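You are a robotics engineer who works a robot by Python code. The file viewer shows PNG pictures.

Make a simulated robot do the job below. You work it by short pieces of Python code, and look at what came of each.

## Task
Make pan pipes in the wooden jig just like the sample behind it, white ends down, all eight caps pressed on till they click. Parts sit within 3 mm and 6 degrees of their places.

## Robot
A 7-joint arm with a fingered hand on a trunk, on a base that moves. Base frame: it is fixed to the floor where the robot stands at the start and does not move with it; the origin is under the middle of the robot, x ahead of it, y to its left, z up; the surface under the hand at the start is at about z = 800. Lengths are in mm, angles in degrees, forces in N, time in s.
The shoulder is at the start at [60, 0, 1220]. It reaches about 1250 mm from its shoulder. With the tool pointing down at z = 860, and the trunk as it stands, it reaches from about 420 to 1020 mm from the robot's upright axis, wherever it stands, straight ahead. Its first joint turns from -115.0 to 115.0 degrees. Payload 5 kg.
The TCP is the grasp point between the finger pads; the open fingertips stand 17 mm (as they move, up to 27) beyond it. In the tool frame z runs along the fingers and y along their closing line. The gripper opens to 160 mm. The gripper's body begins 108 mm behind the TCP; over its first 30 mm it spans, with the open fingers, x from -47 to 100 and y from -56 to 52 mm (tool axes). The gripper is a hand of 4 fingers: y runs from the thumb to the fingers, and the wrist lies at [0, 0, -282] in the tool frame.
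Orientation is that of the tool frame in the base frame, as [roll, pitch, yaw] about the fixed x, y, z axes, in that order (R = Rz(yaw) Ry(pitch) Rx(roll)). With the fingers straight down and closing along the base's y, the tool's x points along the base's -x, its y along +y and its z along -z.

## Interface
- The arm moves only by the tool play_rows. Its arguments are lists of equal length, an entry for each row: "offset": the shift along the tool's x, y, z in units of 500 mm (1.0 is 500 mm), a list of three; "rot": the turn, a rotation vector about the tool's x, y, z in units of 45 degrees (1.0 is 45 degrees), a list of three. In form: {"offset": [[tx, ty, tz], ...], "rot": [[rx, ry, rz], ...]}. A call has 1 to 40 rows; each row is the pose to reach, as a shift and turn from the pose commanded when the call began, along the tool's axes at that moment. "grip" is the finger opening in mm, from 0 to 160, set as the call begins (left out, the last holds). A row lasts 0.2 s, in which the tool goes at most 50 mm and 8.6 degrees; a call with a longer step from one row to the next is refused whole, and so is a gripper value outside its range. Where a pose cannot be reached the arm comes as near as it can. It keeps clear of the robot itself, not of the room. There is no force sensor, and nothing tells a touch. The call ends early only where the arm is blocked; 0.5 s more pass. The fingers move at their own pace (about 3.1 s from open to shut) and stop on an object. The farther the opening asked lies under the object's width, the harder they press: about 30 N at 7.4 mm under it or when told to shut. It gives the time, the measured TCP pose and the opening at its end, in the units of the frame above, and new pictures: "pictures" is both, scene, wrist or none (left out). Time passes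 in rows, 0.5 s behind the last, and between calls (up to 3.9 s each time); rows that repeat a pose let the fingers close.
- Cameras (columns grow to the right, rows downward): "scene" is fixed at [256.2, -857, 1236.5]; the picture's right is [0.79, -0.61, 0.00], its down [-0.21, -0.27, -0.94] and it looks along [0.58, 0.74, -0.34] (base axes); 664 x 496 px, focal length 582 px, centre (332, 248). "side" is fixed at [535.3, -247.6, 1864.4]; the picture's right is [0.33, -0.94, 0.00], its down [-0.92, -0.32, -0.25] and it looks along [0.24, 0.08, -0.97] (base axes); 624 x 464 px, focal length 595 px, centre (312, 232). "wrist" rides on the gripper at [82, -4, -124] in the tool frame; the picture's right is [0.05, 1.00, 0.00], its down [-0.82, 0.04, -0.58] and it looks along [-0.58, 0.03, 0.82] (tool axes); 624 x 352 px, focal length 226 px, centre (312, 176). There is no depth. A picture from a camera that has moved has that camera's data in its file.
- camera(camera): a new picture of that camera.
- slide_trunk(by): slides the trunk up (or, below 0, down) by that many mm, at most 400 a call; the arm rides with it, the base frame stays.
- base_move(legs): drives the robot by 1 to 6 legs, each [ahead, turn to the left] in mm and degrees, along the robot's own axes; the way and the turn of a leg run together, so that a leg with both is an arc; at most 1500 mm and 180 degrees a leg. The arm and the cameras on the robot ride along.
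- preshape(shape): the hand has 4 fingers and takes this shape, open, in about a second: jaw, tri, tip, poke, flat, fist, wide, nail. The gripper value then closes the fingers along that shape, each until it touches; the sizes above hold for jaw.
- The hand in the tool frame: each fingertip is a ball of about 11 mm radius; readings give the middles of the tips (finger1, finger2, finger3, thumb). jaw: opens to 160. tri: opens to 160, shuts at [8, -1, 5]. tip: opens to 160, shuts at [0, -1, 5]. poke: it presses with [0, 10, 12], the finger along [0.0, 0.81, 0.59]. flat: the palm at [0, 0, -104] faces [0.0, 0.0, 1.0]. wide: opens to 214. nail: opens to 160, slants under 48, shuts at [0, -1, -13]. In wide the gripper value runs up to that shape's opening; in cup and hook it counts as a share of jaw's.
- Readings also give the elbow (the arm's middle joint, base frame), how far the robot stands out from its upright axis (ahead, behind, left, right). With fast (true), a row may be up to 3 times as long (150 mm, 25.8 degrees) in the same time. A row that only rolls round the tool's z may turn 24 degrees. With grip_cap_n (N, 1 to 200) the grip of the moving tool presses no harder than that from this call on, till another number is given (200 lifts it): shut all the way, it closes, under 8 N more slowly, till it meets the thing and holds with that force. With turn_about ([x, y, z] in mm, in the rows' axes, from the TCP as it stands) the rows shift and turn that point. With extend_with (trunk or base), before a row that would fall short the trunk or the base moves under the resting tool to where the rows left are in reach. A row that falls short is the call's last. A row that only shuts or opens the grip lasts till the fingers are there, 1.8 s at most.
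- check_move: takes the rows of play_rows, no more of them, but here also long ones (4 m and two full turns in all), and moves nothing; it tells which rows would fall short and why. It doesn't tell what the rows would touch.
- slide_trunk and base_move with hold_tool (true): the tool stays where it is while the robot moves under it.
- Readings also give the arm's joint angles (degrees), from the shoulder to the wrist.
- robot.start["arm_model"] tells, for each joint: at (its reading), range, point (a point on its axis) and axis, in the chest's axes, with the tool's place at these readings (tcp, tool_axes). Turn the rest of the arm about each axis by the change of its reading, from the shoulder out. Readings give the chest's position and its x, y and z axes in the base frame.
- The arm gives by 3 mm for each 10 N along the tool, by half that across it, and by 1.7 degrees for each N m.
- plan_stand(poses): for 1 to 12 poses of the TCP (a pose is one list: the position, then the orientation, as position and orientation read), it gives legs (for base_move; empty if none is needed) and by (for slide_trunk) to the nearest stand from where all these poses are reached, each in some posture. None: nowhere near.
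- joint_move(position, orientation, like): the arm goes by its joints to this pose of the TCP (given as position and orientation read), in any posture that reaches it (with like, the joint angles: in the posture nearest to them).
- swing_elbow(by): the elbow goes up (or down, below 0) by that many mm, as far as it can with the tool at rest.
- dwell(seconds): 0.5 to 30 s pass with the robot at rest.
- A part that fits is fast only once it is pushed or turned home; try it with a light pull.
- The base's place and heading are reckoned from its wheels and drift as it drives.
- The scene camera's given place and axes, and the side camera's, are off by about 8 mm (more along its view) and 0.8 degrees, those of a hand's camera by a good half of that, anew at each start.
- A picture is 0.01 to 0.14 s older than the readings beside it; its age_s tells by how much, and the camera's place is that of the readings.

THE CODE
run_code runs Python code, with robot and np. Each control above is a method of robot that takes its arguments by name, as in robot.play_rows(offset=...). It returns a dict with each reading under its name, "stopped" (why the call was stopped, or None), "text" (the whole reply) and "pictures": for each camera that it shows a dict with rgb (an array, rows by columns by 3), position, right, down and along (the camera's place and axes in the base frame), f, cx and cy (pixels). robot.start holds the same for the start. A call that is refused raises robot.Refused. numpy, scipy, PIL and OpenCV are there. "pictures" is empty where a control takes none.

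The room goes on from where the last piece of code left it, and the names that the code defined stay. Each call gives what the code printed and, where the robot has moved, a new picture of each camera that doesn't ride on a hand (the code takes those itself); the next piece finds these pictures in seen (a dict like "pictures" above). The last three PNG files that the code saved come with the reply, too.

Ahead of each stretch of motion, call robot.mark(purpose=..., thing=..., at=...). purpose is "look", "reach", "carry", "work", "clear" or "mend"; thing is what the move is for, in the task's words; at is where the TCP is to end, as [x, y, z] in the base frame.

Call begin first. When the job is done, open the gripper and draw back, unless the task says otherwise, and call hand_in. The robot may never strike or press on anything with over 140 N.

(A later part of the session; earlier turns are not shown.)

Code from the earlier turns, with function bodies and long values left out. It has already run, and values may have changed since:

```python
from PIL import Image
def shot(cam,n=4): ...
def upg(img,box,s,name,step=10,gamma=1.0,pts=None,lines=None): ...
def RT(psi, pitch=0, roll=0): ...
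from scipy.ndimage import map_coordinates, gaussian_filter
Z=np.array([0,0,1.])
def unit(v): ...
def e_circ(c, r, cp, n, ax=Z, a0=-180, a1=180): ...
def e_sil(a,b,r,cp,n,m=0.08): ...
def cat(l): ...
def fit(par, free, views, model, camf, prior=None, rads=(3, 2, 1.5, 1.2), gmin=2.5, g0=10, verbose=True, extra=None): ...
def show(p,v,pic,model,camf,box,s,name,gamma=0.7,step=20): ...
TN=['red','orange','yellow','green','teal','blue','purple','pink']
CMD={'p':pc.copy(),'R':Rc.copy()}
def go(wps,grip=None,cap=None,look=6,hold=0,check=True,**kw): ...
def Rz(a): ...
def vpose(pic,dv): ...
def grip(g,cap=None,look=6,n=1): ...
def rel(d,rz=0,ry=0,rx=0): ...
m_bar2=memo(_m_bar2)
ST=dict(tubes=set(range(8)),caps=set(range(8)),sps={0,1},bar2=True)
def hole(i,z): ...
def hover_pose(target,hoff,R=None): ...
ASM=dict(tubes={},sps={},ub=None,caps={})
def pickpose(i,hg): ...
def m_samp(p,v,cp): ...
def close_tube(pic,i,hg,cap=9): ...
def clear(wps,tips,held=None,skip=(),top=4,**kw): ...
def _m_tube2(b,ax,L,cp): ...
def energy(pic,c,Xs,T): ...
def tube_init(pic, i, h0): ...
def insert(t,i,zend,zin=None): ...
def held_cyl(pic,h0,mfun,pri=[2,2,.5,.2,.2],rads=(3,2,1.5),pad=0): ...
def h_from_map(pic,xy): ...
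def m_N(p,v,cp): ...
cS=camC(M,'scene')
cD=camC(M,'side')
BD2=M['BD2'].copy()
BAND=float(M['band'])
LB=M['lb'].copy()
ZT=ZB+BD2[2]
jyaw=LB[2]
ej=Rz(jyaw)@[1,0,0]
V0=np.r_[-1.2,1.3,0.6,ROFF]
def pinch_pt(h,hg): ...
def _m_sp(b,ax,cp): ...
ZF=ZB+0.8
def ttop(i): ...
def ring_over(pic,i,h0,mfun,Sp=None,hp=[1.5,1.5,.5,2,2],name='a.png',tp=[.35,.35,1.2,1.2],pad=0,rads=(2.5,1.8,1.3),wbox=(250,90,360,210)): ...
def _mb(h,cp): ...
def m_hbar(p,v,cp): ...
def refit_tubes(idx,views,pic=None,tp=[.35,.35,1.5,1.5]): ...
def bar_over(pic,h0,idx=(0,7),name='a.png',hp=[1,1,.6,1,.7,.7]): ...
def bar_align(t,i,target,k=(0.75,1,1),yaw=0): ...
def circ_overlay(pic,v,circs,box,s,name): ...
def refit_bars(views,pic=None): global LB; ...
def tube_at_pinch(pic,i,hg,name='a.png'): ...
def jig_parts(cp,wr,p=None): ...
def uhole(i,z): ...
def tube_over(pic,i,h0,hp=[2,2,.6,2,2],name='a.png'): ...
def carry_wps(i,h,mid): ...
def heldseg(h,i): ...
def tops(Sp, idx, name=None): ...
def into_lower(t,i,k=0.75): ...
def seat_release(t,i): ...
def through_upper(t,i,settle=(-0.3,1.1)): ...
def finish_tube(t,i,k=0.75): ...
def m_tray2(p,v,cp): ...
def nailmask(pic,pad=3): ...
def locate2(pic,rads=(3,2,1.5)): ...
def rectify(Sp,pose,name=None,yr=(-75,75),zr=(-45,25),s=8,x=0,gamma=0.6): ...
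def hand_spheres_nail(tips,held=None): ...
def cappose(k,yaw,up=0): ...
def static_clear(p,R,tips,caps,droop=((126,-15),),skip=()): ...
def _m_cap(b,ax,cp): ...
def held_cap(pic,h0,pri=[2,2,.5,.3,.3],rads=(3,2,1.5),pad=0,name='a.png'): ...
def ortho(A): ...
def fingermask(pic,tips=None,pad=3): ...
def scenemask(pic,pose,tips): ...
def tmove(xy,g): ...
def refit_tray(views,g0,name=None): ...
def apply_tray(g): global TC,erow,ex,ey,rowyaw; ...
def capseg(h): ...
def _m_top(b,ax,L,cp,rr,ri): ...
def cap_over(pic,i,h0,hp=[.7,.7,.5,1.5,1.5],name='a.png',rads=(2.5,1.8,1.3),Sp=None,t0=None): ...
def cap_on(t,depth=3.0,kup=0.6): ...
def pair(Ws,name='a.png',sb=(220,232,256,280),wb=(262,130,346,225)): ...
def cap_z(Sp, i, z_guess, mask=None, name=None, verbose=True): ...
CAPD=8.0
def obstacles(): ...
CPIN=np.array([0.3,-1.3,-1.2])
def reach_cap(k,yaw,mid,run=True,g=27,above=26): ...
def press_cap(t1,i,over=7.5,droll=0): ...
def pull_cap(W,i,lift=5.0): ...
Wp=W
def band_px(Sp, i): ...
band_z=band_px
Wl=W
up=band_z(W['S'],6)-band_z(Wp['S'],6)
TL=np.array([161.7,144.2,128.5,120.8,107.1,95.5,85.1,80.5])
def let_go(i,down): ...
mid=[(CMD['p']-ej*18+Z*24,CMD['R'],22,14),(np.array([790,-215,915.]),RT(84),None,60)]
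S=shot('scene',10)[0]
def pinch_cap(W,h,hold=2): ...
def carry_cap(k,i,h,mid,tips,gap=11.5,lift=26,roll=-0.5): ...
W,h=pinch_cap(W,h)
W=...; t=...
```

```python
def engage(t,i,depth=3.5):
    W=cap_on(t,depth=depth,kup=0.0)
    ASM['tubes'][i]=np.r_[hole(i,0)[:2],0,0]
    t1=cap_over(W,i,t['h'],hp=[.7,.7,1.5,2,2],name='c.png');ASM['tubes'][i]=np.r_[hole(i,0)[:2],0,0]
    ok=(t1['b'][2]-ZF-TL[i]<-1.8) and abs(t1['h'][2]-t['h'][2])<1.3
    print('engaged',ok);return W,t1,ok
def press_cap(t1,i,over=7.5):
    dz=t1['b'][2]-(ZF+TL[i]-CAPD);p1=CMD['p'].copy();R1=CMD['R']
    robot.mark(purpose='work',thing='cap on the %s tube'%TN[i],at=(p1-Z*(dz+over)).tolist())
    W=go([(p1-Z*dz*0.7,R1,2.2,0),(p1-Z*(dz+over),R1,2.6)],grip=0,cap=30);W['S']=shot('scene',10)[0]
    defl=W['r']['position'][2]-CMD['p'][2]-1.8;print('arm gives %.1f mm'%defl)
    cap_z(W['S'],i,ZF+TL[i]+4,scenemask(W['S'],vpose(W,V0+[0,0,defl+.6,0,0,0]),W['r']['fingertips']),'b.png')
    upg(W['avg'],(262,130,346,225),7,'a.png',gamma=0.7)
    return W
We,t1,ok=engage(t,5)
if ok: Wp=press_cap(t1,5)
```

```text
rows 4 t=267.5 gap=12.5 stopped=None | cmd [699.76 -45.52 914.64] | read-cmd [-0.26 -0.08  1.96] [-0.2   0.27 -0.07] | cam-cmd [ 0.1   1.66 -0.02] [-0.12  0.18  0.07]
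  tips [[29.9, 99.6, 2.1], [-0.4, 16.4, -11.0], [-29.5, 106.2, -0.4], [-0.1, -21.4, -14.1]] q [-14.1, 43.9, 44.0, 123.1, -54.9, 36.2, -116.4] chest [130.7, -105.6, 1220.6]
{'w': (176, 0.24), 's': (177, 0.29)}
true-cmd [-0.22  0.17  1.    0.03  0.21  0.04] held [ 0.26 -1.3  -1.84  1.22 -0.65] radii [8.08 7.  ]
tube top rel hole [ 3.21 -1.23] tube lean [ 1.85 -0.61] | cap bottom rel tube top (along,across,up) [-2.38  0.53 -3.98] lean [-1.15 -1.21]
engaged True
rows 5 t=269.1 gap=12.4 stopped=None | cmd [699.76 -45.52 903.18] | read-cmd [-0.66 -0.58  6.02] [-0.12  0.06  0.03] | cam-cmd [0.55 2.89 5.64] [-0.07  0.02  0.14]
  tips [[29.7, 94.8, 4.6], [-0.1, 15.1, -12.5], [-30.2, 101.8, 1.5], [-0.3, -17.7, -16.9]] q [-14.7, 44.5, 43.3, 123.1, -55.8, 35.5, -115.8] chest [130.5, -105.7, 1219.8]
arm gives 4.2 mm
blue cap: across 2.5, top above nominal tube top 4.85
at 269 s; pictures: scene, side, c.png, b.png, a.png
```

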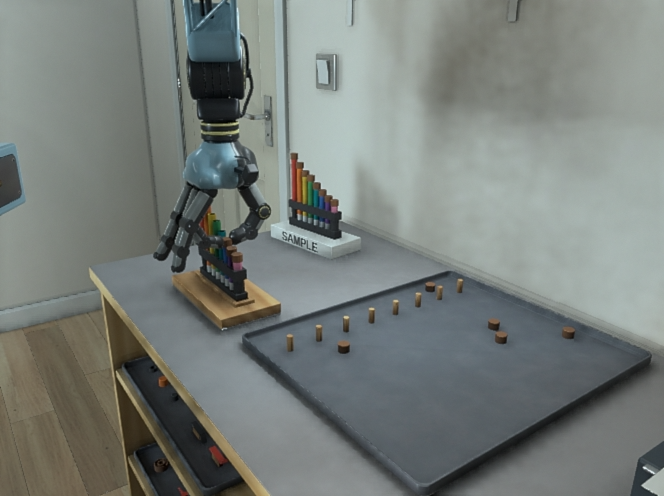

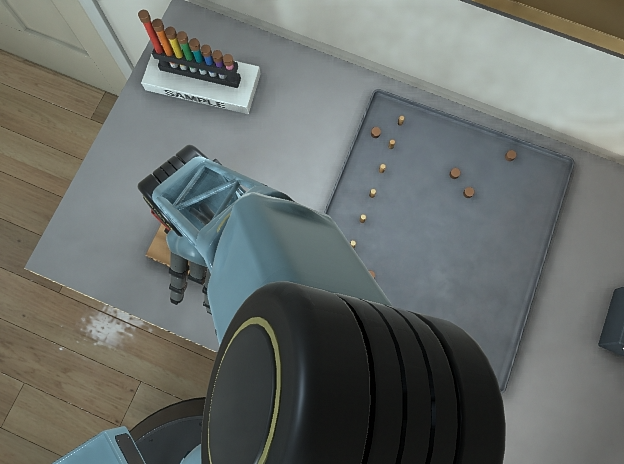

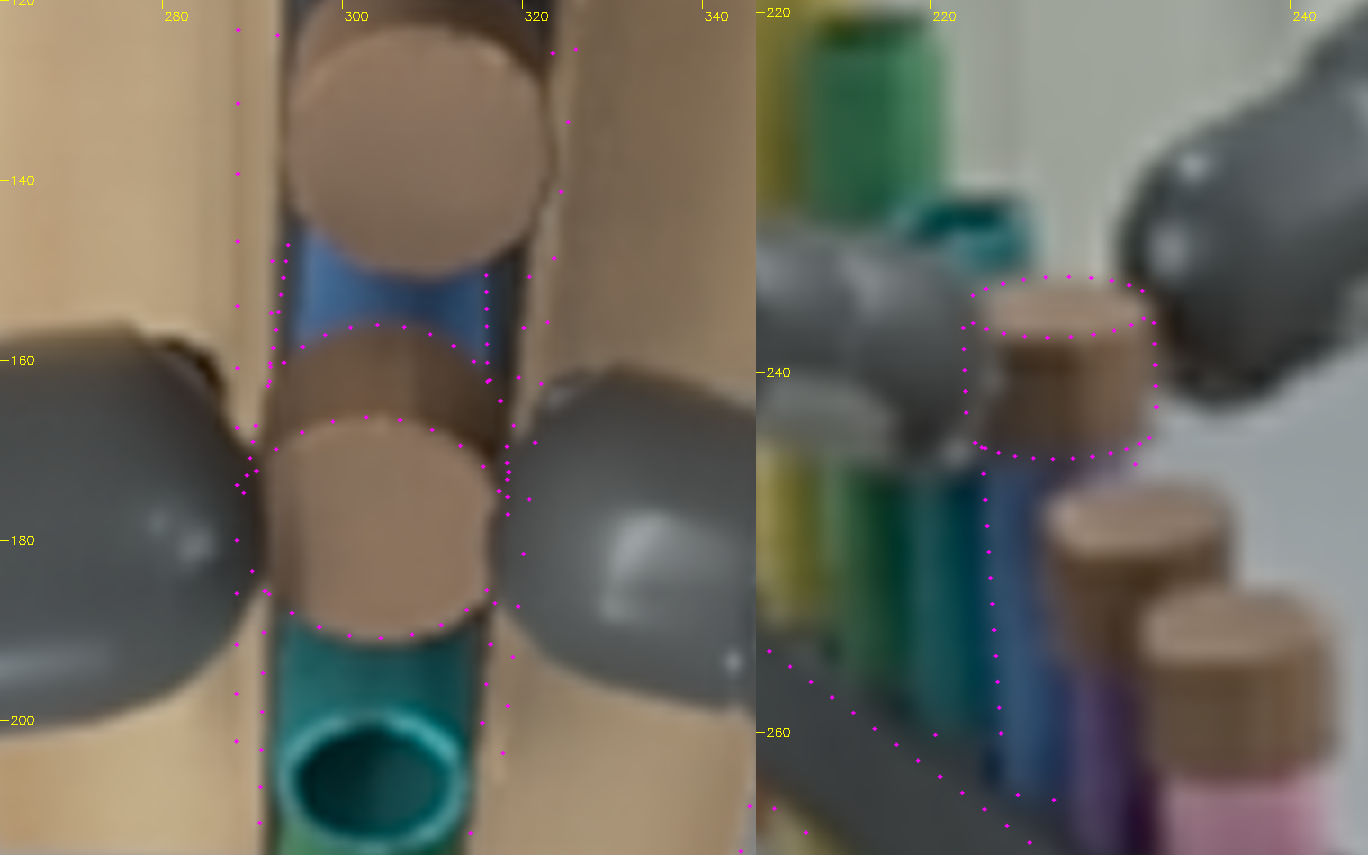

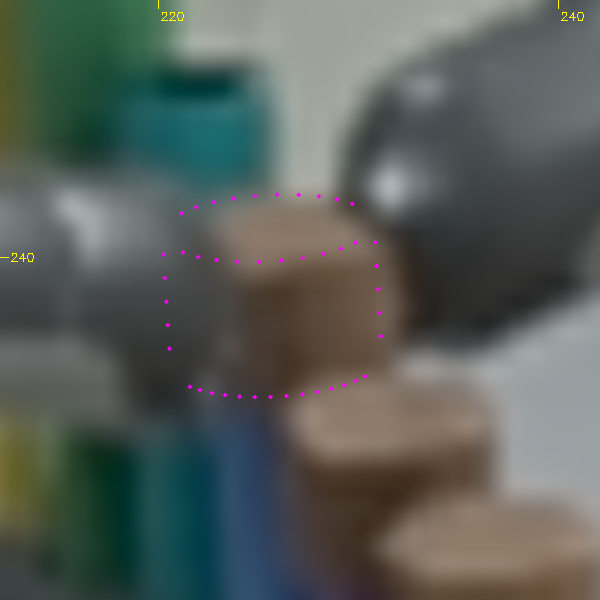

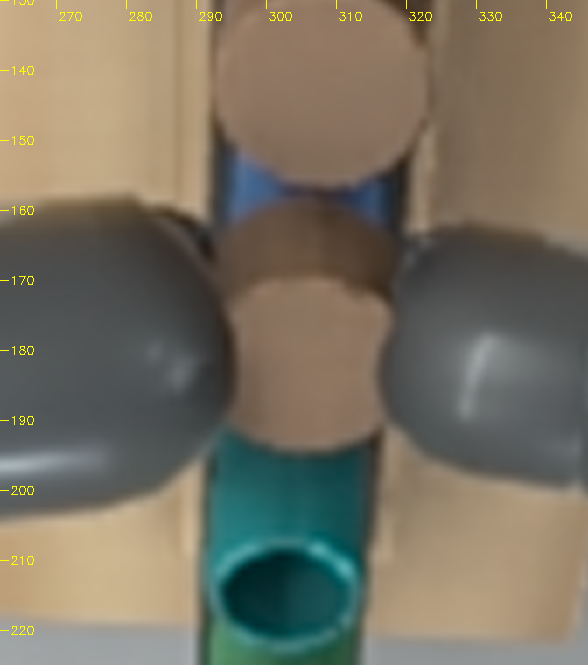

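```python
def pull_cap(Wp,i,lift=7.0):
    S0=Wp['S'];defl=max(0,Wp['r']['position'][2]-CMD['p'][2]-1.8)
    go([(CMD['p']+Z*(defl+1.5),CMD['R'],6)],look=0)
    W2=go([(CMD['p']+Z*lift,CMD['R'],3)],grip=0,cap=3,hold=1);W2['S']=shot('scene',10)[0]
    db=[round(band_z(W2['S'],j)-band_z(S0,j),1) for j in range(1,7)];print('bands rose',db)
    q=cS.proj(hole(i,ZF+TL[i]));bx=(190,q[1]-18,250,300);s=900/(bx[3]-bx[1])
    o=[upg(x,bx,s,None,gamma=0.65) for x in(S0['avg'],W2['S']['avg'])];ow=upg(W2['avg'],(272,130,336,225),o[0].shape[0]/95+.01,None,gamma=.7)[:o[0].shape[0]]
    Image.fromarray(np.hstack(o+[ow])).save('b.png')
    return W2,(db[i-1] if 1<=i<=6 else None)
W,up=pull_cap(Wp,5)
```

```text
rows 2 t=269.8 gap=10.7 stopped=None | cmd [699.76 -45.52 908.9 ] | read-cmd [-1.06  0.72  1.8 ] [-0.11  0.16  0.03]
  tips [[29.3, 94.9, 4.2], [-0.3, 15.5, -12.2], [-30.2, 101.8, 1.5], [-0.3, -17.7, -16.9]] q [-14.5, 44.3, 43.5, 123.1, -55.5, 35.8, -116.0] chest [131.0, -105.7, 1219.5]
rows 4 t=271.1 gap=10.8 stopped=None | cmd [699.76 -45.52 915.9 ] | read-cmd [-0.46  1.42  1.3 ] [-0.12  0.06 -0.07] | cam-cmd [-0.03  2.17 -0.5 ] [-0.07  0.1   0.07]
  tips [[30.2, 99.2, 3.7], [0.0, 15.7, -11.8], [-29.7, 107.9, -2.2], [-0.2, -19.6, -14.0]] q [-14.1, 43.9, 44.1, 123.1, -54.8, 36.2, -116.4] chest [131.3, -104.0, 1219.9]
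bands rose [0.1, 0.0, 0.0, -0.2, 3.4, 0.0]
at 271 s; pictures: scene, side
```

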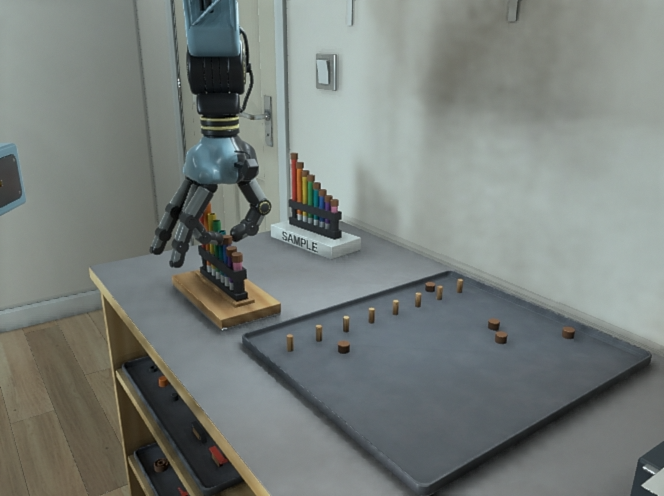

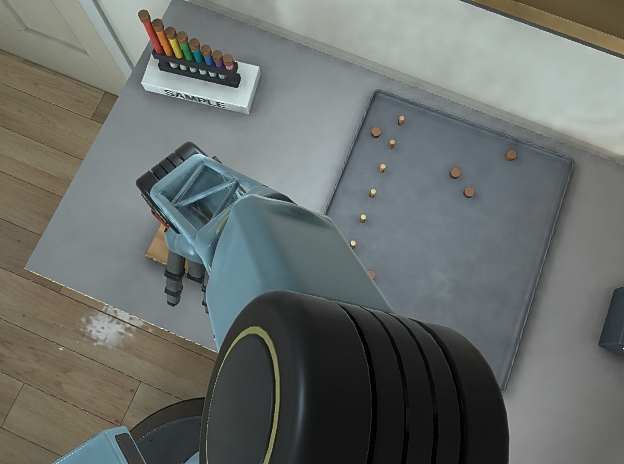

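```python
def pull_pic(Wp,W2,i):
    q=cS.proj(hole(i,ZF+TL[i]));bx=(q[0]-18,q[1]-16,q[0]+18,q[1]+20)
    o=[upg(x,bx,12,None,gamma=0.65) for x in(Wp['S']['avg'],W2['S']['avg'])];ow=upg(W2['avg'],(275,140,335,212.2),6,None,gamma=.7)
    n=min(x.shape[0] for x in o+[ow]);Image.fromarray(np.hstack([x[:n] for x in o+[ow]])).save('b.png')
def cap_lift(W2,i):
    t=cap_over(W2,i,np.array([0.3,-1.2,-2.5,0,0]),hp=[1,1,1.5,1,1],name=None);ASM['tubes'][i]=np.r_[hole(i,0)[:2],0,0]
    return t['b'][2]-(ZF+TL[i]-CAPD)
pull_pic(Wp,W,5);cl=cap_lift(W,5);print('cap up',cl,'band up',up)
def let_go(i,down):
    robot.mark(purpose='clear',thing='cap on the %s tube'%TN[i],at=(CMD['p']-Z*down).tolist())
    r=go([(CMD['p']-Z*down,CMD['R'],4)],grip=27,cap=200,hold=2,look=0);ASM['caps'][i]=hole(i,ZF+TL[i]-CAPD);return r
if up>2 and abs(cl-up)<1.5:
    let_go(5,up)
    mid=[(CMD['p']-ej*20+Z*20,CMD['R'],22,14),(np.array([800,-230,915.]),RT(80),None,60)]
    W,h=reach_cap(6,72,mid)
```

```text
{'w': (174, 0.2), 's': (171, 0.3)}
true-cmd [ 0.13  0.48  0.71 -0.01  0.17 -0.06] held [ 0.41 -1.05 -0.86  0.31 -0.27] radii [8.04 7.03]
tube top rel hole [ 3.06 -1.04] tube lean [ 1.74 -0.62] | cap bottom rel tube top (along,across,up) [-2.04  0.28 -3.99] lean [-0.2  -0.79]
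cap up 3.955744001008952 band up 3.4
rows 3 t=272.2 gap=24.3 stopped=None | cmd [699.76 -45.52 912.5 ] | read-cmd [-1.56  0.72  1.8 ] [-0.12  0.06 -0.07]
  tips [[29.8, 108.4, -3.6], [0.3, 23.3, -11.1], [-29.6, 115.4, -6.8], [-0.1, -27.9, -13.3]] q [-14.3, 44.1, 43.8, 123.1, -55.2, 36.0, -116.2] chest [131.3, -104.0, 1219.9]
rows 17 [('jig blue', (6.5, 'thumb', 0.0)), ('cap6', (6.6, 'thumb', 17.0)), ('jig teal', (12.0, 'thumb', 0.0)), ('jig purple', (17.4, 'thumb', 0.25)), ('jig pink', (19.5, 'f2', 2.75))]
17 every row is in reach
fingertips at the last pose, as now bent (base frame): [[838.0, -418.0, 809.0], [928.0, -416.0, 817.0], [850.0, -359.0, 813.0], [976.0, -431.0, 819.0]]
rows 17 t=276.1 gap=26.8 stopped=None | cmd [ 951.51 -424.39  805.26] | read-cmd [-0.31  2.19 -0.06] [-0.04  0.08  0.2 ] | cam-cmd [-0.34  3.23 -1.3 ] [-0.21 -0.05  0.26]
  tips [[30.1, 125.4, -14.3], [0.3, 23.3, -11.1], [-30.1, 122.6, -12.8], [-0.8, -25.4, -13.5]] q [1.4, 72.5, 39.8, 70.9, -49.7, 53.5, -154.2] chest [130.1, -105.4, 1221.1]
{'w': (156, 0.25)}
true-cmd [-1.27  2.44  0.6  -0.12  0.1   0.28] [0.08 0.08 0.11 0.04 0.06 0.04]
map [ 1.35 -1.81 -0.74  0.18 -0.1 ]
{'w': (40, 0.26)}
cap in tool [ 1.5  -1.81 -1.02  0.21 -0.09] [0.27 0.08 0.42 0.19 0.2 ]
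off the pinch [ 1.2  -0.51  0.18]
at 276 s; pictures: scene, side, b.png, a.png
```

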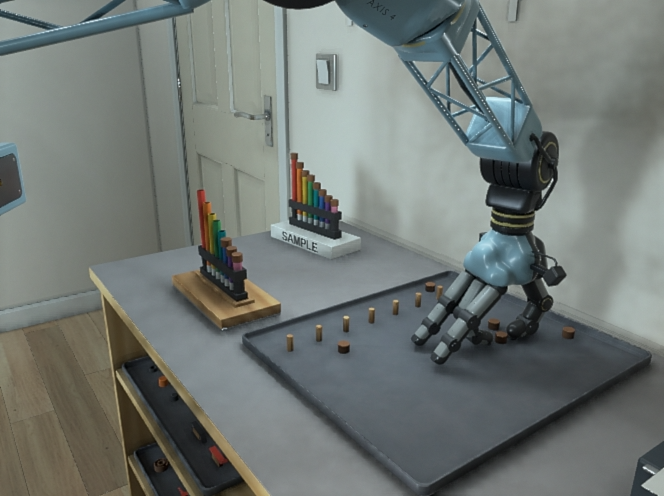

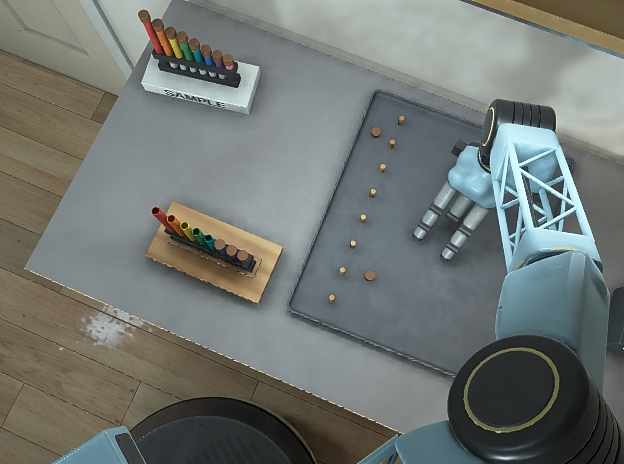

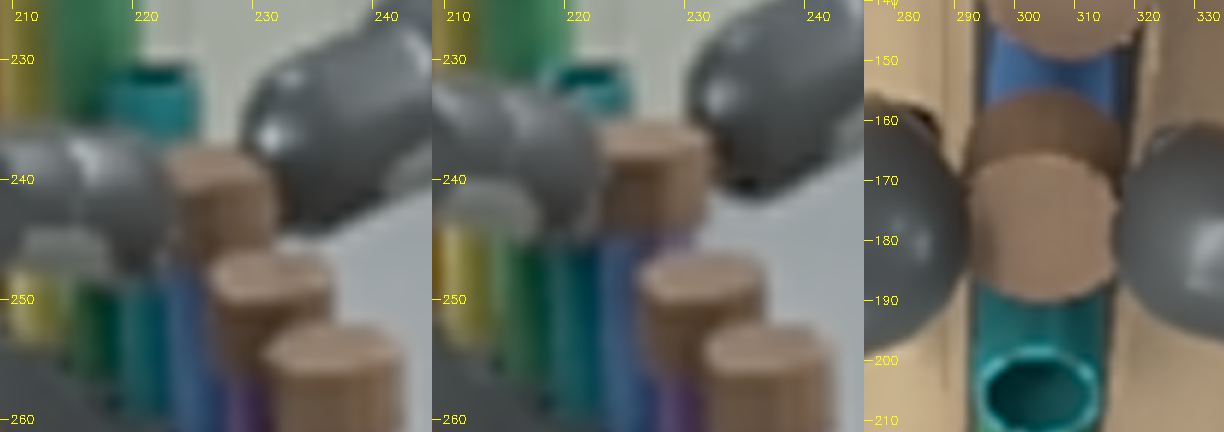

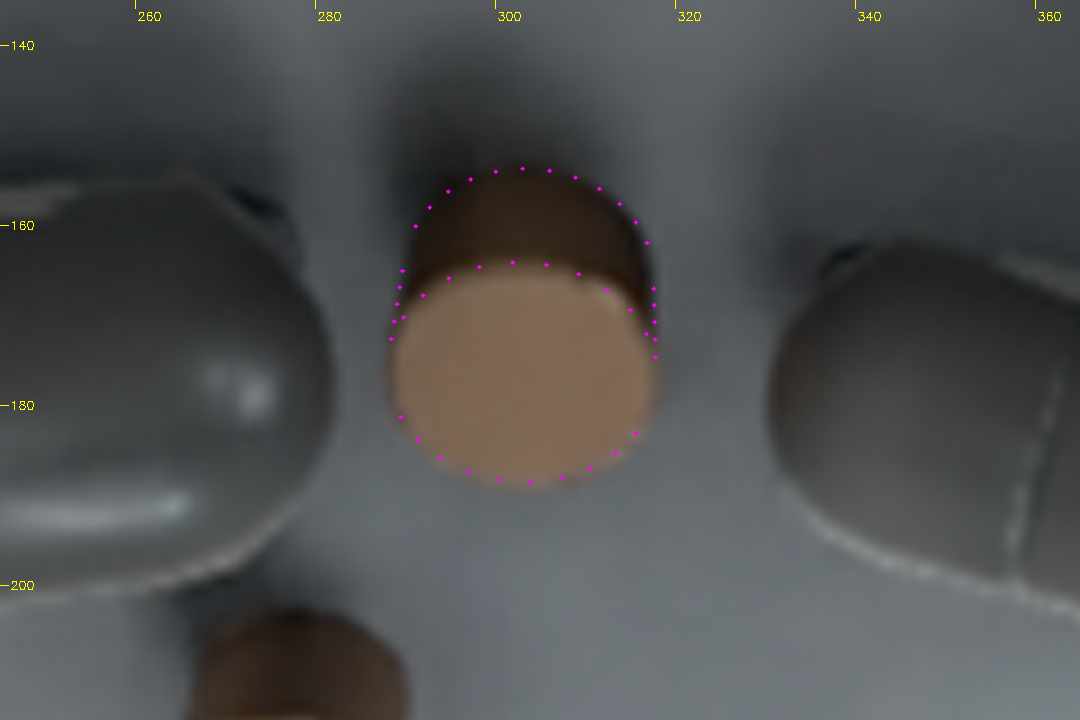

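```python
W,h=pinch_cap(W,h)
if 11.5<W['r']['finger_gap']<17.5:
    W,t=carry_cap(6,4,h,[(np.array([905,-365,888.]),RT(75),None,40)],W['r']['fingertips'])
```

```text
rows 3 t=277.1 gap=13.0 stopped=None | cmd [ 951.75 -425.72  805.08] | read-cmd [0.55 2.42 1.22] [-0.16  0.01  0.2 ] | cam-cmd [0.89 0.9  1.14] [-0.16 -0.03  0.32]
  tips [[29.9, 124.1, -14.7], [0.0, 15.3, -10.7], [-29.4, 120.6, -11.9], [0.1, -21.4, -12.2]] q [1.5, 72.5, 39.8, 70.7, -49.7, 53.6, -154.4] chest [130.1, -105.4, 1221.1]
{'w': (29, 0.12)}
cap in tool [ 0.67 -1.08 -1.45  0.37  0.63] [0.37 0.12 0.54 0.58 0.7 ]
rows 19 [('jig teal', (2.1, 'held', 19.0)), ('jig green', (2.9, 'held', 19.0)), ('jig blue', (16.3, 'held', 18.0)), ('cap5', (21.2, 'thumb', 0.0)), ('jig yellow', (21.4, 'held', 19.0))]
rows 19 t=281.4 gap=12.6 stopped=None | cmd [700.42 -27.21 941.82] | read-cmd [0.48 0.51 1.98] [0.3  0.22 0.13] | cam-cmd [ 0.63  0.97 -0.32] [0.2  0.18 0.21]
  tips [[30.4, 100.1, 1.7], [0.2, 15.8, -11.8], [-29.9, 99.2, 1.1], [-0.6, -20.9, -14.0]] q [-13.4, 42.5, 47.5, 122.4, -52.0, 38.9, -117.4] chest [130.1, -105.4, 1220.7]
{'w': (30, 0.43)}
cap in tool [ 0.41 -1.4  -2.71  0.22  0.26] [0.47 0.15 0.75 0.64 0.7 ]
{'w': (172, 0.27), 's': (190, 0.26)}
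true-cmd [ 0.58  2.15 -0.41  0.19  0.26  0.1 ] held [-0.13 -1.4  -1.54 -0.26  0.33] radii [7.47 6.69]
tube top rel hole [ 2.52 -0.64] tube lean [ 1.3  -0.39] | cap bottom rel tube top (along,across,up) [0.08 0.09 9.86] lean [ 0.17 -0.29]
at 281 s; pictures: scene, side, b.png, a.png
```

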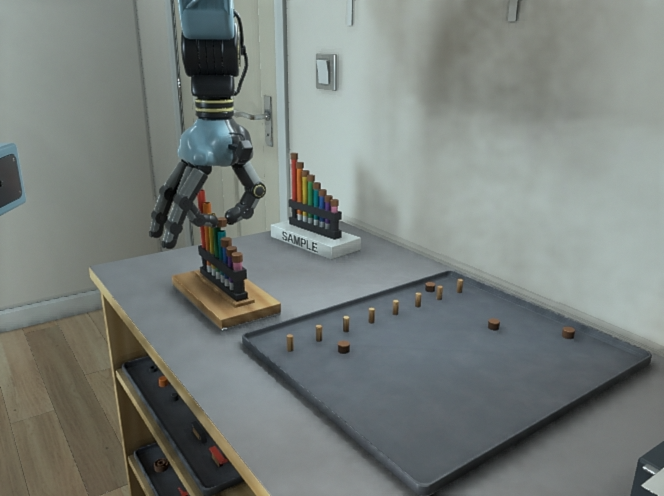

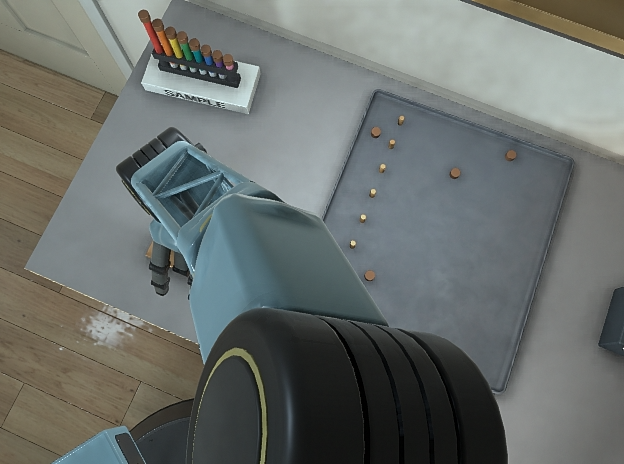

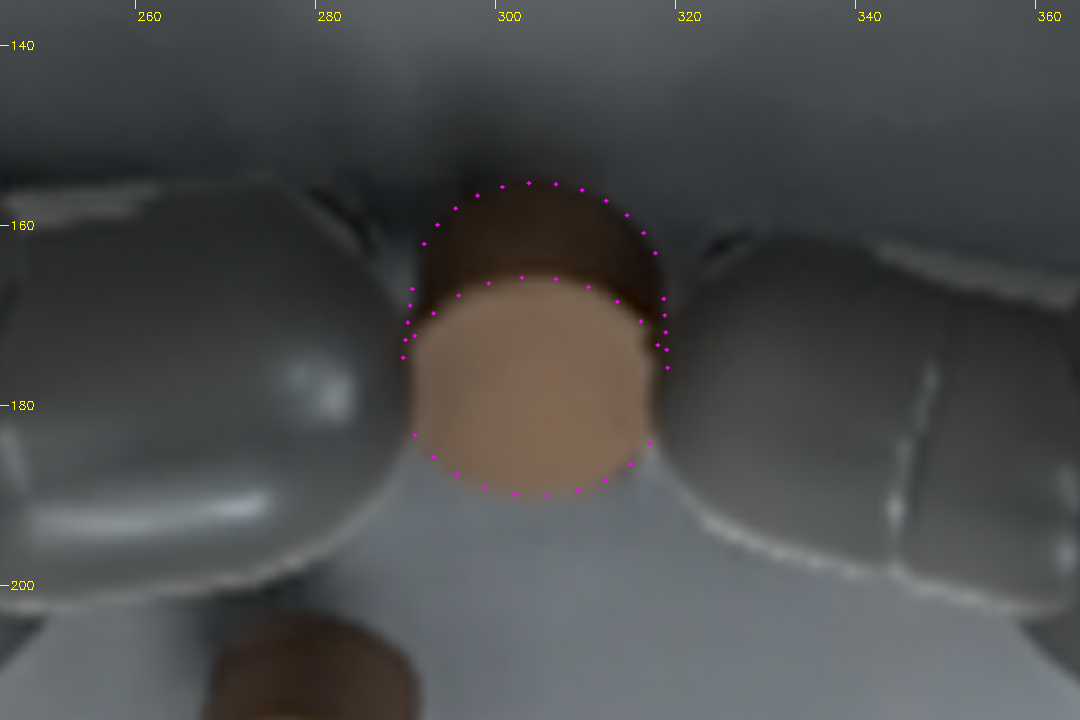

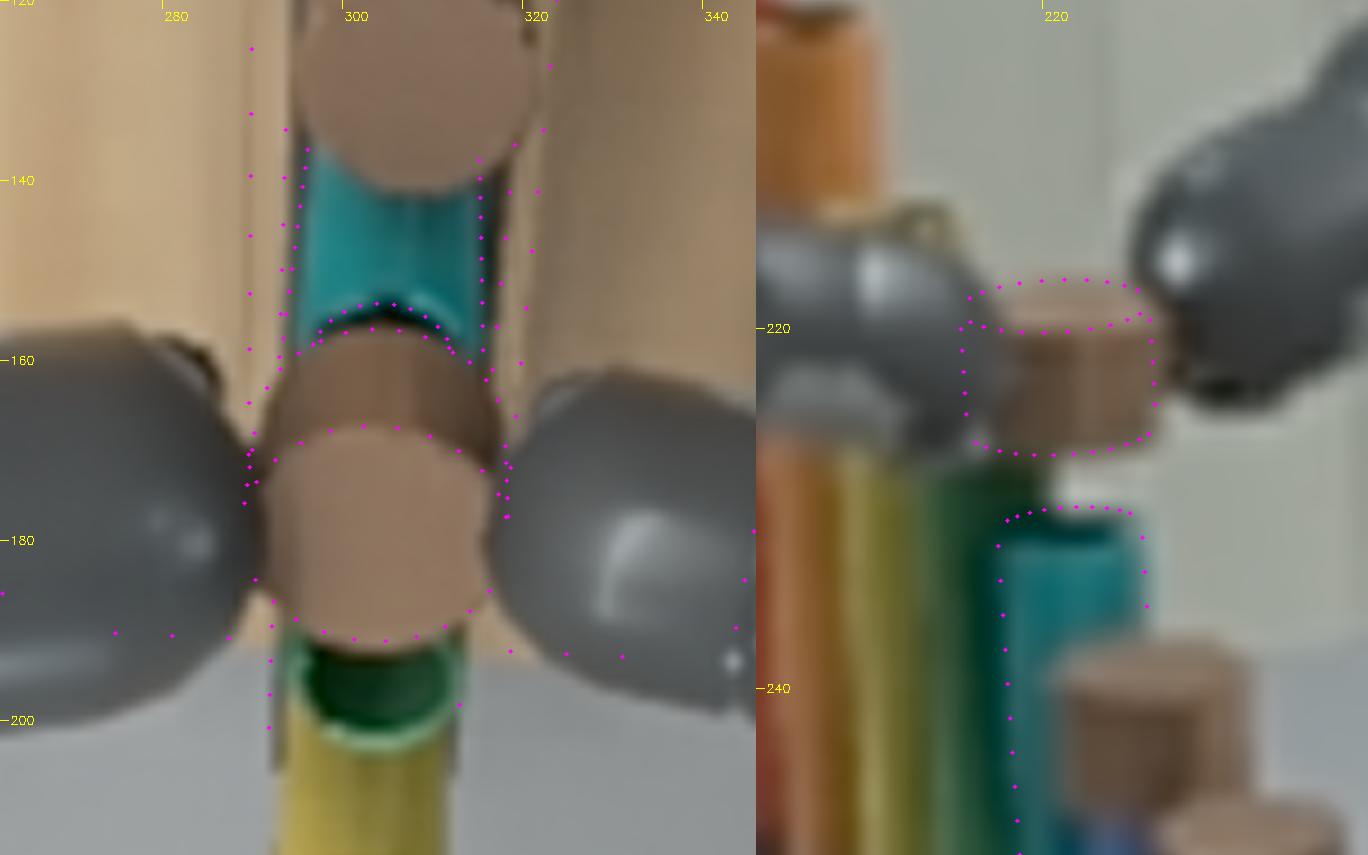

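```python
def seat_cap(t,i,lift=7.0):
    We,t1,ok=engage(t,i)
    if not ok: return We,None,None,None
    Wp=press_cap(t1,i)
    W,up=pull_cap(Wp,i,lift);pull_pic(Wp,W,i);cl=cap_lift(W,i);print('cap up %.1f'%cl,'band up',up)
    return W,Wp,up,cl
t['top']=t['top']+ej*0.15
W,Wp,up,cl=seat_cap(t,4)
```

```text
rows 4 t=282.5 gap=12.6 stopped=None | cmd [700.51 -27.15 928.46] | read-cmd [-0.41  1.45  0.24] [0.3  0.22 0.13] | cam-cmd [ 0.78  2.68 -1.98] [0.33 0.31 0.26]
  tips [[30.4, 100.1, 1.7], [0.2, 15.8, -11.8], [-29.9, 99.2, 1.1], [-0.6, -20.9, -14.0]] q [-14.5, 43.6, 46.0, 122.4, -53.5, 37.7, -116.2] chest [130.5, -105.3, 1220.7]
{'w': (155, 0.25), 's': (169, 0.26)}
true-cmd [ 0.13  1.14 -0.31  0.11  0.24  0.19] held [-0.63 -1.54 -1.53  0.21  1.57] radii [7.69 6.95]
tube top rel hole [ 2.49 -0.88] tube lean [ 1.27 -0.5 ] | cap bottom rel tube top (along,across,up) [-0.36  0.47 -3.41] lean [-0.23  0.97]
engaged True
rows 5 t=283.9 gap=12.4 stopped=None | cmd [700.51 -27.15 916.4 ] | read-cmd [-1.61  0.25  5.5 ] [0.4  0.21 0.13] | cam-cmd [-0.14  2.34  4.56] [0.32 0.21 0.16]
  tips [[29.4, 94.8, 5.0], [-0.1, 14.9, -13.2], [-29.3, 94.3, 5.3], [-0.3, -19.1, -14.6]] q [-15.2, 44.2, 45.1, 122.5, -54.4, 36.9, -115.4] chest [129.8, -105.4, 1220.8]
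arm gives 3.7 mm
teal cap: across 0.3, top above nominal tube top 4.97
rows 2 t=284.8 gap=11.1 stopped=None | cmd [700.51 -27.15 921.6 ] | read-cmd [-0.51  0.65  1.1 ] [0.31 0.32 0.13]
  tips [[29.8, 92.6, 5.9], [-0.1, 14.9, -13.2], [-29.7, 91.5, 5.9], [-0.3, -19.1, -14.6]] q [-14.9, 44.0, 45.4, 122.6, -54.1, 37.1, -115.7] chest [130.3, -105.2, 1220.7]
rows 4 t=286.0 gap=12.0 stopped=None | cmd [700.51 -27.15 928.6 ] | read-cmd [-0.61 -0.15  0.7 ] [0.4  0.21 0.13] | cam-cmd [-0.37  1.28 -0.92] [0.33 0.26 0.17]
  tips [[29.8, 106.9, -1.7], [-0.6, 15.9, -11.2], [-30.0, 107.7, -1.9], [-0.4, -21.4, -13.4]] q [-14.4, 43.4, 46.1, 122.6, -53.3, 37.7, -116.2] chest [130.3, -105.3, 1220.7]
bands rose [0.1, -0.1, -0.1, 6.5, 0.0, 0.0]
{'w': (151, 0.21), 's': (167, 0.28)}
true-cmd [-0.81  1.39  0.38  0.13  0.25  0.01] held [-1.62 -1.53 -2.18 -0.27  0.57] radii [7.16 6.7 ]
tube top rel hole [3.69 0.03] tube lean [1.93 0.06] | cap bottom rel tube top (along,across,up) [-0.4   0.52 -1.89] lean [ 0.23 -0.04]
cap up 6.0 band up 6.5
at 286 s; pictures: scene, side, c.png, a.png, b.png
```

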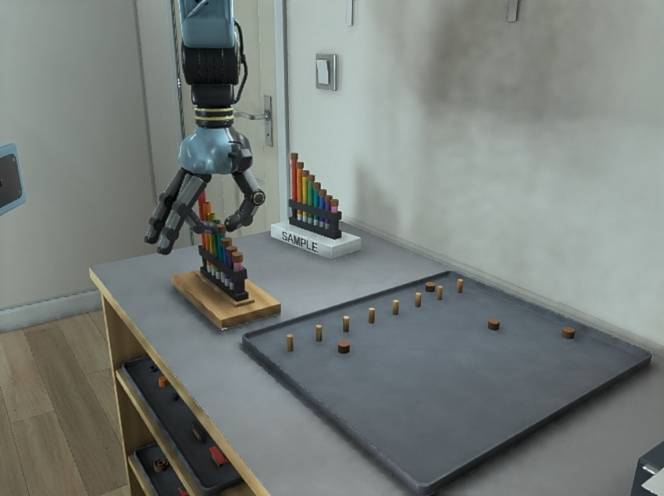

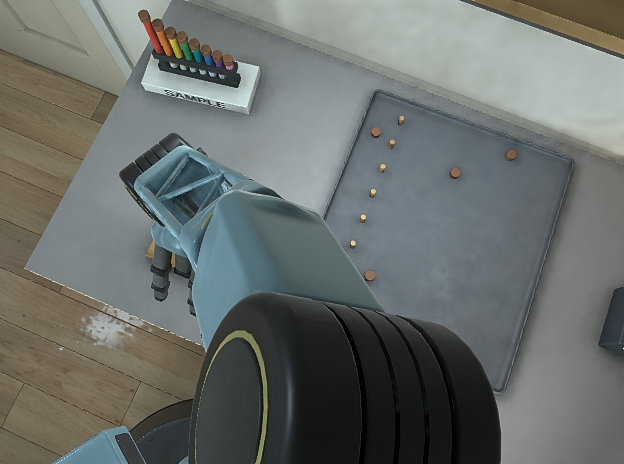

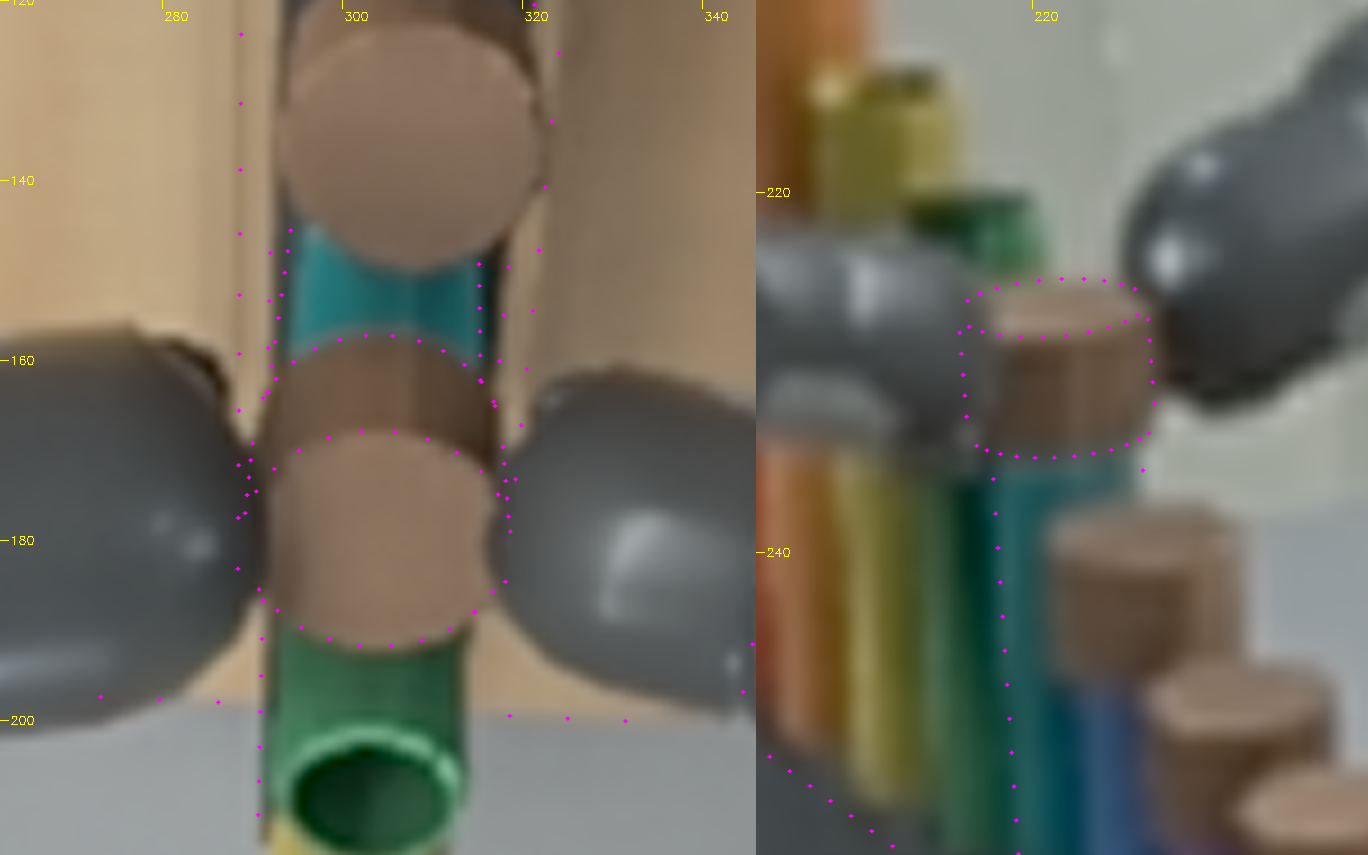

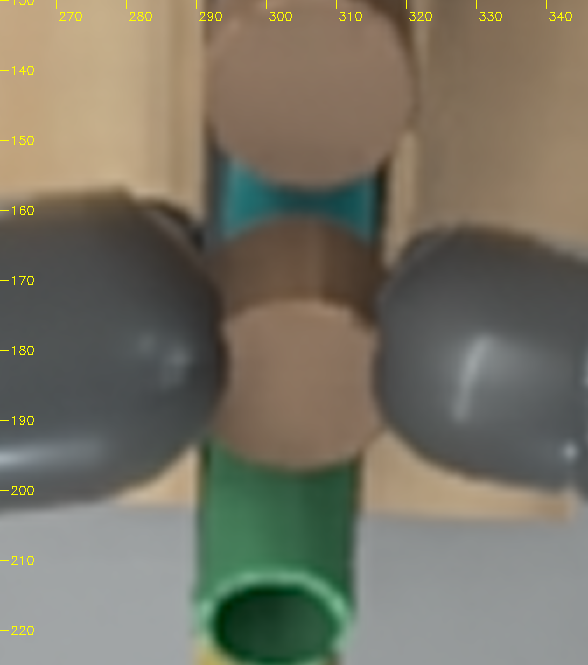

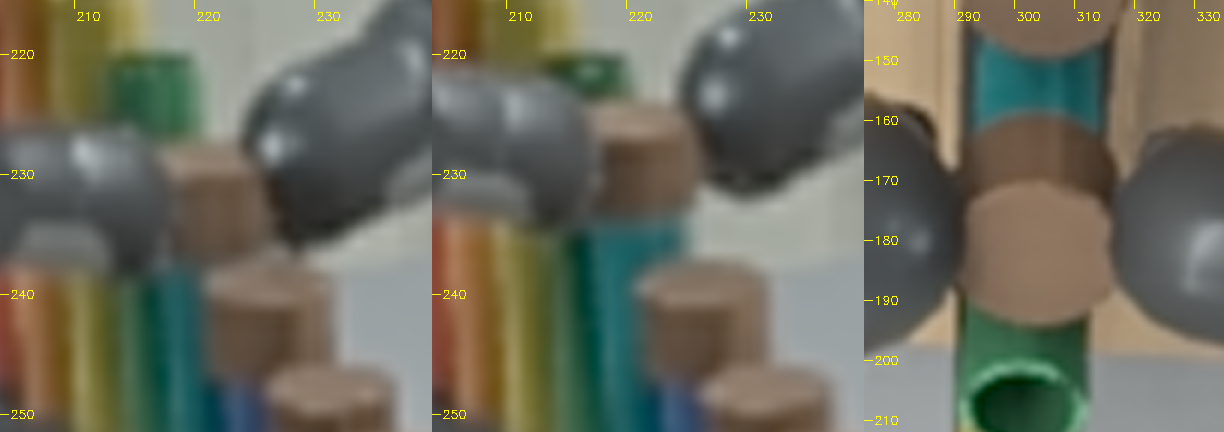

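```python
def cap_lift(W2,i):
    t=cap_over(W2,i,np.array([0.3,-1.2,-2.5,0,0]),hp=[1.5,1,1.5,1,1],name=None);ASM['tubes'][i]=np.r_[hole(i,0)[:2],0,0]
    W2['capxy']=Rz(jyaw).T@(t['b']-hole(i,0));print('cap rel hole',W2['capxy'][:2],'upper bar',(Rz(jyaw).T@(uhole(i,0)-hole(i,0)))[:2])
    return t['b'][2]-(ZF+TL[i]-CAPD)
def let_go(i,down,W2=None,k=0.9):
    d=-Z*down
    if W2 is not None: d=d-k*Rz(jyaw)@np.r_[W2['capxy'][:2],0]
    robot.mark(purpose='carry',thing='%s tube with its cap'%TN[i],at=(CMD['p']+d).tolist())
    go([(CMD['p']+d,CMD['R'],4)],look=0)
    robot.mark(purpose='clear',thing='cap on the %s tube'%TN[i],at=CMD['p'].tolist())
    r=grip(27,cap=200,look=0);ASM['caps'][i]=hole(i,ZF+TL[i]-CAPD);return r
cl=cap_lift(W,4)
let_go(4,up,W)
mid=[(CMD['p']-ej*22+Z*18,CMD['R'],22,14),(np.array([810,-215,920.]),RT(80),None,60)]
W,h=reach_cap(5,72,mid)
S=shot('scene',12)[0];D=shot('side',12)[0]
Image.fromarray(np.hstack([upg(S['avg'],(185,180,260,310),7,None,gamma=.7),upg(D['avg'],(145,185,270,290),910/105,None,gamma=.7)[:910]])).save('b.png')
print([band_z(S,j) for j in range(1,7)])
for j in(4,5,6,7): cap_z(S,j,ZF+TL[j]+4)
```

```text
{'w': (155, 0.2), 's': (169, 0.27)}
true-cmd [-0.78  1.36  0.44  0.13  0.27  0.03] held [-1.74 -1.48 -2.07 -0.03  0.59] radii [7.15 6.7 ]
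tube top rel hole [3.67 0.05] tube lean [1.92 0.1 ] | cap bottom rel tube top (along,across,up) [-0.29  0.51 -1.95] lean [ 0.   -0.04]
cap rel hole [3.38 0.56] upper bar [ 0.56 -0.32]
rows 2 t=286.7 gap=12.0 stopped=None | cmd [700.76 -30.22 922.1 ] | read-cmd [-1.16  1.22  2.5 ] [0.3  0.22 0.13]
  tips [[29.6, 109.6, -3.5], [-0.6, 15.9, -11.2], [-29.9, 110.1, -4.6], [-0.4, -21.4, -13.4]] q [-14.6, 43.9, 45.5, 122.5, -54.0, 37.3, -116.1] chest [130.2, -105.3, 1220.7]
t=288.4 gap=27.3 stopped=None | cmd [700.76 -30.22 922.1 ] | read-cmd [-1.26  1.32  2.6 ] [0.3  0.22 0.13]
  tips [[29.6, 122.4, -13.5], [-0.3, 23.2, -12.3], [-30.4, 122.2, -12.4], [-0.2, -25.3, -13.8]] q [-14.6, 43.9, 45.5, 122.6, -54.0, 37.2, -116.1] chest [130.2, -105.3, 1220.7]
rows 17 [('jig teal', (5.6, 'thumb', 0.0)), ('cap5', (6.6, 'thumb', 17.0)), ('jig green', (13.8, 'thumb', 0.0)), ('jig blue', (14.9, 'thumb', 0.25)), ('jig purple', (22.6, 'f2', 2.75))]
17 every row is in reach
fingertips at the last pose, as now bent (base frame): [[853.0, -380.0, 819.0], [956.0, -382.0, 818.0], [872.0, -323.0, 818.0], [1004.0, -397.0, 820.0]]
rows 17 t=292.2 gap=27.3 stopped=None | cmd [ 979.74 -390.6   805.26] | read-cmd [-1.74  1.3  -0.26] [-0.01  0.17  0.1 ] | cam-cmd [ 0.36  2.23 -1.75] [0.16 0.1  0.21]
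  tips [[29.6, 122.4, -13.5], [-0.3, 23.2, -12.3], [-30.1, 121.7, -12.6], [-0.2, -25.3, -13.8]] q [-2.0, 74.3, 40.6, 66.8, -49.5, 55.5, -153.0] chest [131.4, -105.6, 1221.5]
{'w': (135, 0.22)}
true-cmd [-1.96  1.17 -0.01  0.01  0.18  0.07] [0.07 0.06 0.09 0.04 0.07 0.04]
map [-0.08 -2.07 -1.36  0.09  0.01]
{'w': (39, 0.24)}
cap in tool [ 0.18 -2.14 -1.74  0.08  0.05] [0.27 0.07 0.41 0.19 0.2 ]
off the pinch [-0.12 -0.84 -0.54]
Traceback (most recent call last):
  File "code150", line 17, in <module>
    Image.fromarray(np.hstack([upg(S['avg'],(185,180,260,310),7,None,gamma=.7),upg(D['avg'],(145,185,270,290),910/105,None,gamma=.7)[:910]])).save('b.png')
                    ~~~~~~~~~^^^^^^^^^^^^^^^^^^^^^^^^^^^^^^^^^^^^^^^^^^^^^^^^^^^^^^^^^^^^^^^^^^^^^^^^^^^^^^^^^^^^^^^^^^^^^^^^^^^^^^^^^^^^^^^
ValueError: all the input array dimensions except for the concatenation axis must match exactly, but along dimension 0, the array at index 0 has size 910 and the array at index 1 has size 909
at 292 s; pictures: scene, side, a.png
```

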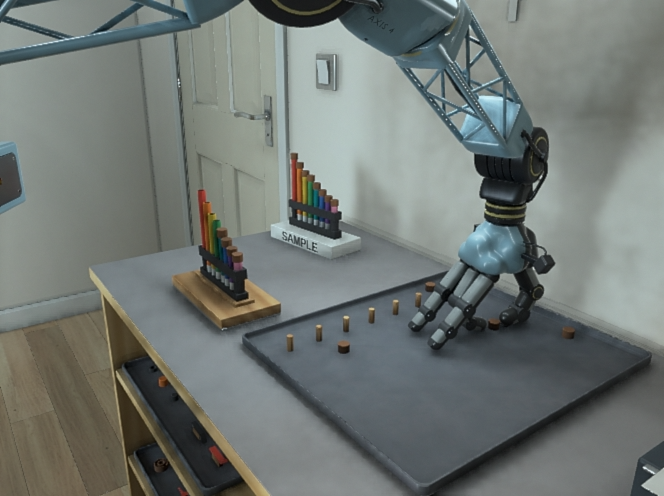

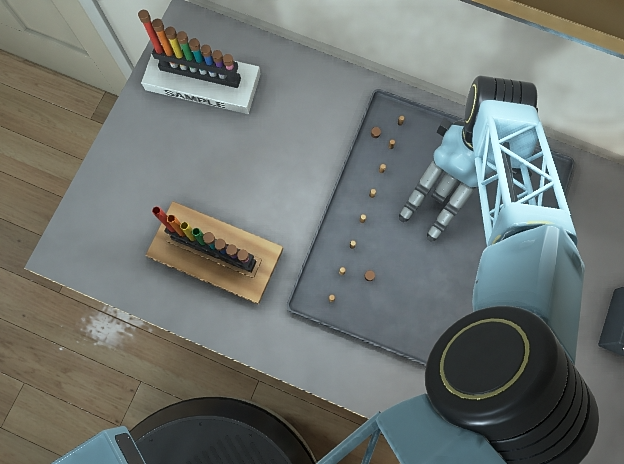

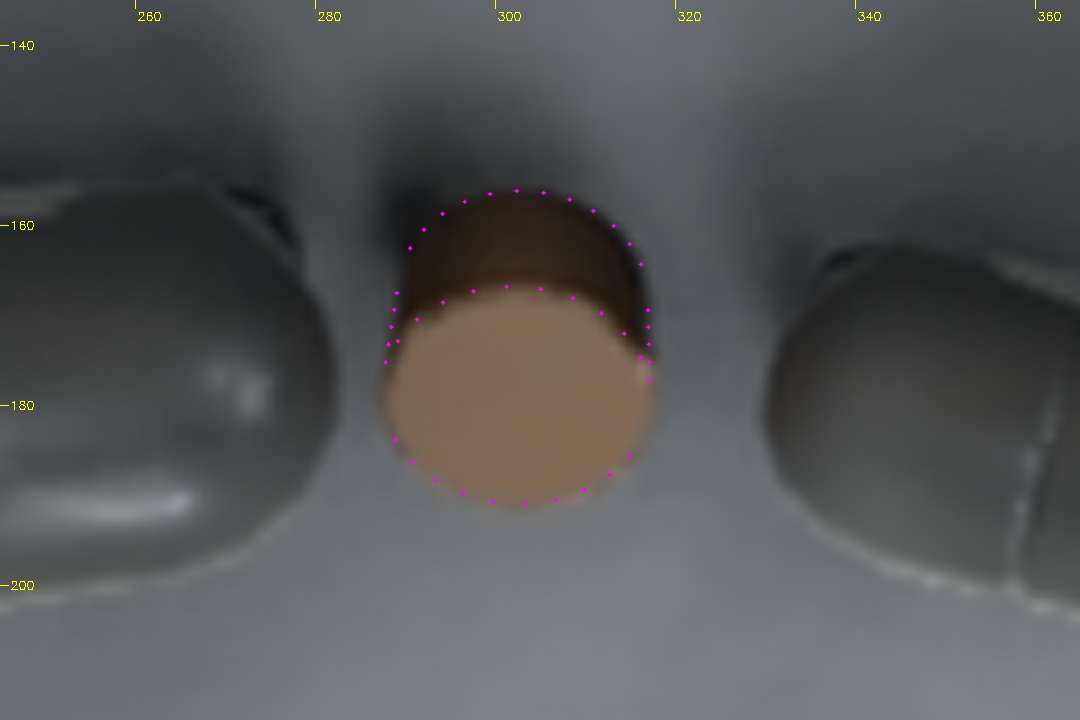

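```python
def hcat(l): n=min(x.shape[0] for x in l);return np.hstack([x[:n] for x in l])
def survey(S,D,name='b.png',caps=None):
    caps=sorted(ASM['caps']) if caps is None else caps;Rj=Rz(jyaw)
    def mod(p,v,cp):
        l=[];s=[];u=p['ub'];a=m_bar2([*u[:2],ASM['ub'][3]],Rz(u[2]),BD2,cp,False);l+=a[0];s+=a[1]
        for i in range(8):
            t=p['t'][i];b=hole(i,ZF);top=hole(i,ZF+TL[i])+Rj@t;ax=unit((top-b)[None])[0]
            if i in caps:
                a=_m_cap(top-ax*CAPD,ax,cp);l+=a[0];s+=a[1];s.append(('cyl',b,top,7))
                if TL[i]>90: l.append(e_sil(b+ax*62,top-ax*10,6.85,cp,8,.03))
            else:
                l+=[e_sil(b+ax*62,top,6.85,cp,14,.03),e_circ(top,6.85,cp,12,ax,110,250)]
                if v=='d': l.append(e_circ(top,5.35,cp,12,ax,-80,80))
                s.append(('cyl',b,top,6.5))
        return (*cat(l),s)
    cf=lambda p,v: cS if v=='s' else cD
    t0=np.zeros((8,3));u0=np.r_[LB[:2],LB[2]];V={k:dict(x,mask=x.get('mask')) for k,x in(('s',S),('d',D))}
    a=fit({'t':t0,'ub':u0},['t','ub'],V,mod,cf,{'t':(t0,np.tile([2.5,2.5,1.5],(8,1))),'ub':(u0,[1,1,.5])},rads=(2,1.5,1.2))
    for i in range(8): print('%-7s'%TN[i],'cap ' if i in caps else 'tube','top rel place (along,across,up)',a['t'][i].round(1))
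    print('upper bar rel lower',(Rj.T@np.r_[a['ub'][:2]-LB[:2],0])[:2].round(2),round(a['ub'][2]-LB[2],2))
    if name: Image.fromarray(hcat([show(a,'s',S,mod,cf,(185,180,260,310),7,None),show(a,'d',D,mod,cf,(145,185,270,290),8.6,None)])).save(name)
    return a
a=survey(S,D)
print([band_z(S,j) for j in range(1,7)])
```

```text
{'s': (333, 0.24), 'd': (435, 0.25)}
red     tube top rel place (along,across,up) [ 1.7 -1.  -0.2]
orange  tube top rel place (along,across,up) [ 1.3 -0.5 -0.3]
yellow  tube top rel place (along,across,up) [ 1.1 -0.4 -0.2]
green   tube top rel place (along,across,up) [-0.4  0.1 -0. ]
teal    cap  top rel place (along,across,up) [ 0.5 -1.  -0.1]
blue    cap  top rel place (along,across,up) [ 1.5 -0.  -0.6]
purple  cap  top rel place (along,across,up) [ 0.9 -0.2 -0.2]
pink    cap  top rel place (along,across,up) [ 1.1 -0.5 -0.7]
upper bar rel lower [ 0.81 -1.1 ] -0.44
[-0.7, -0.6, -0.2, -0.6, -0.1, -0.6]
at 292 s; pictures: b.png
```

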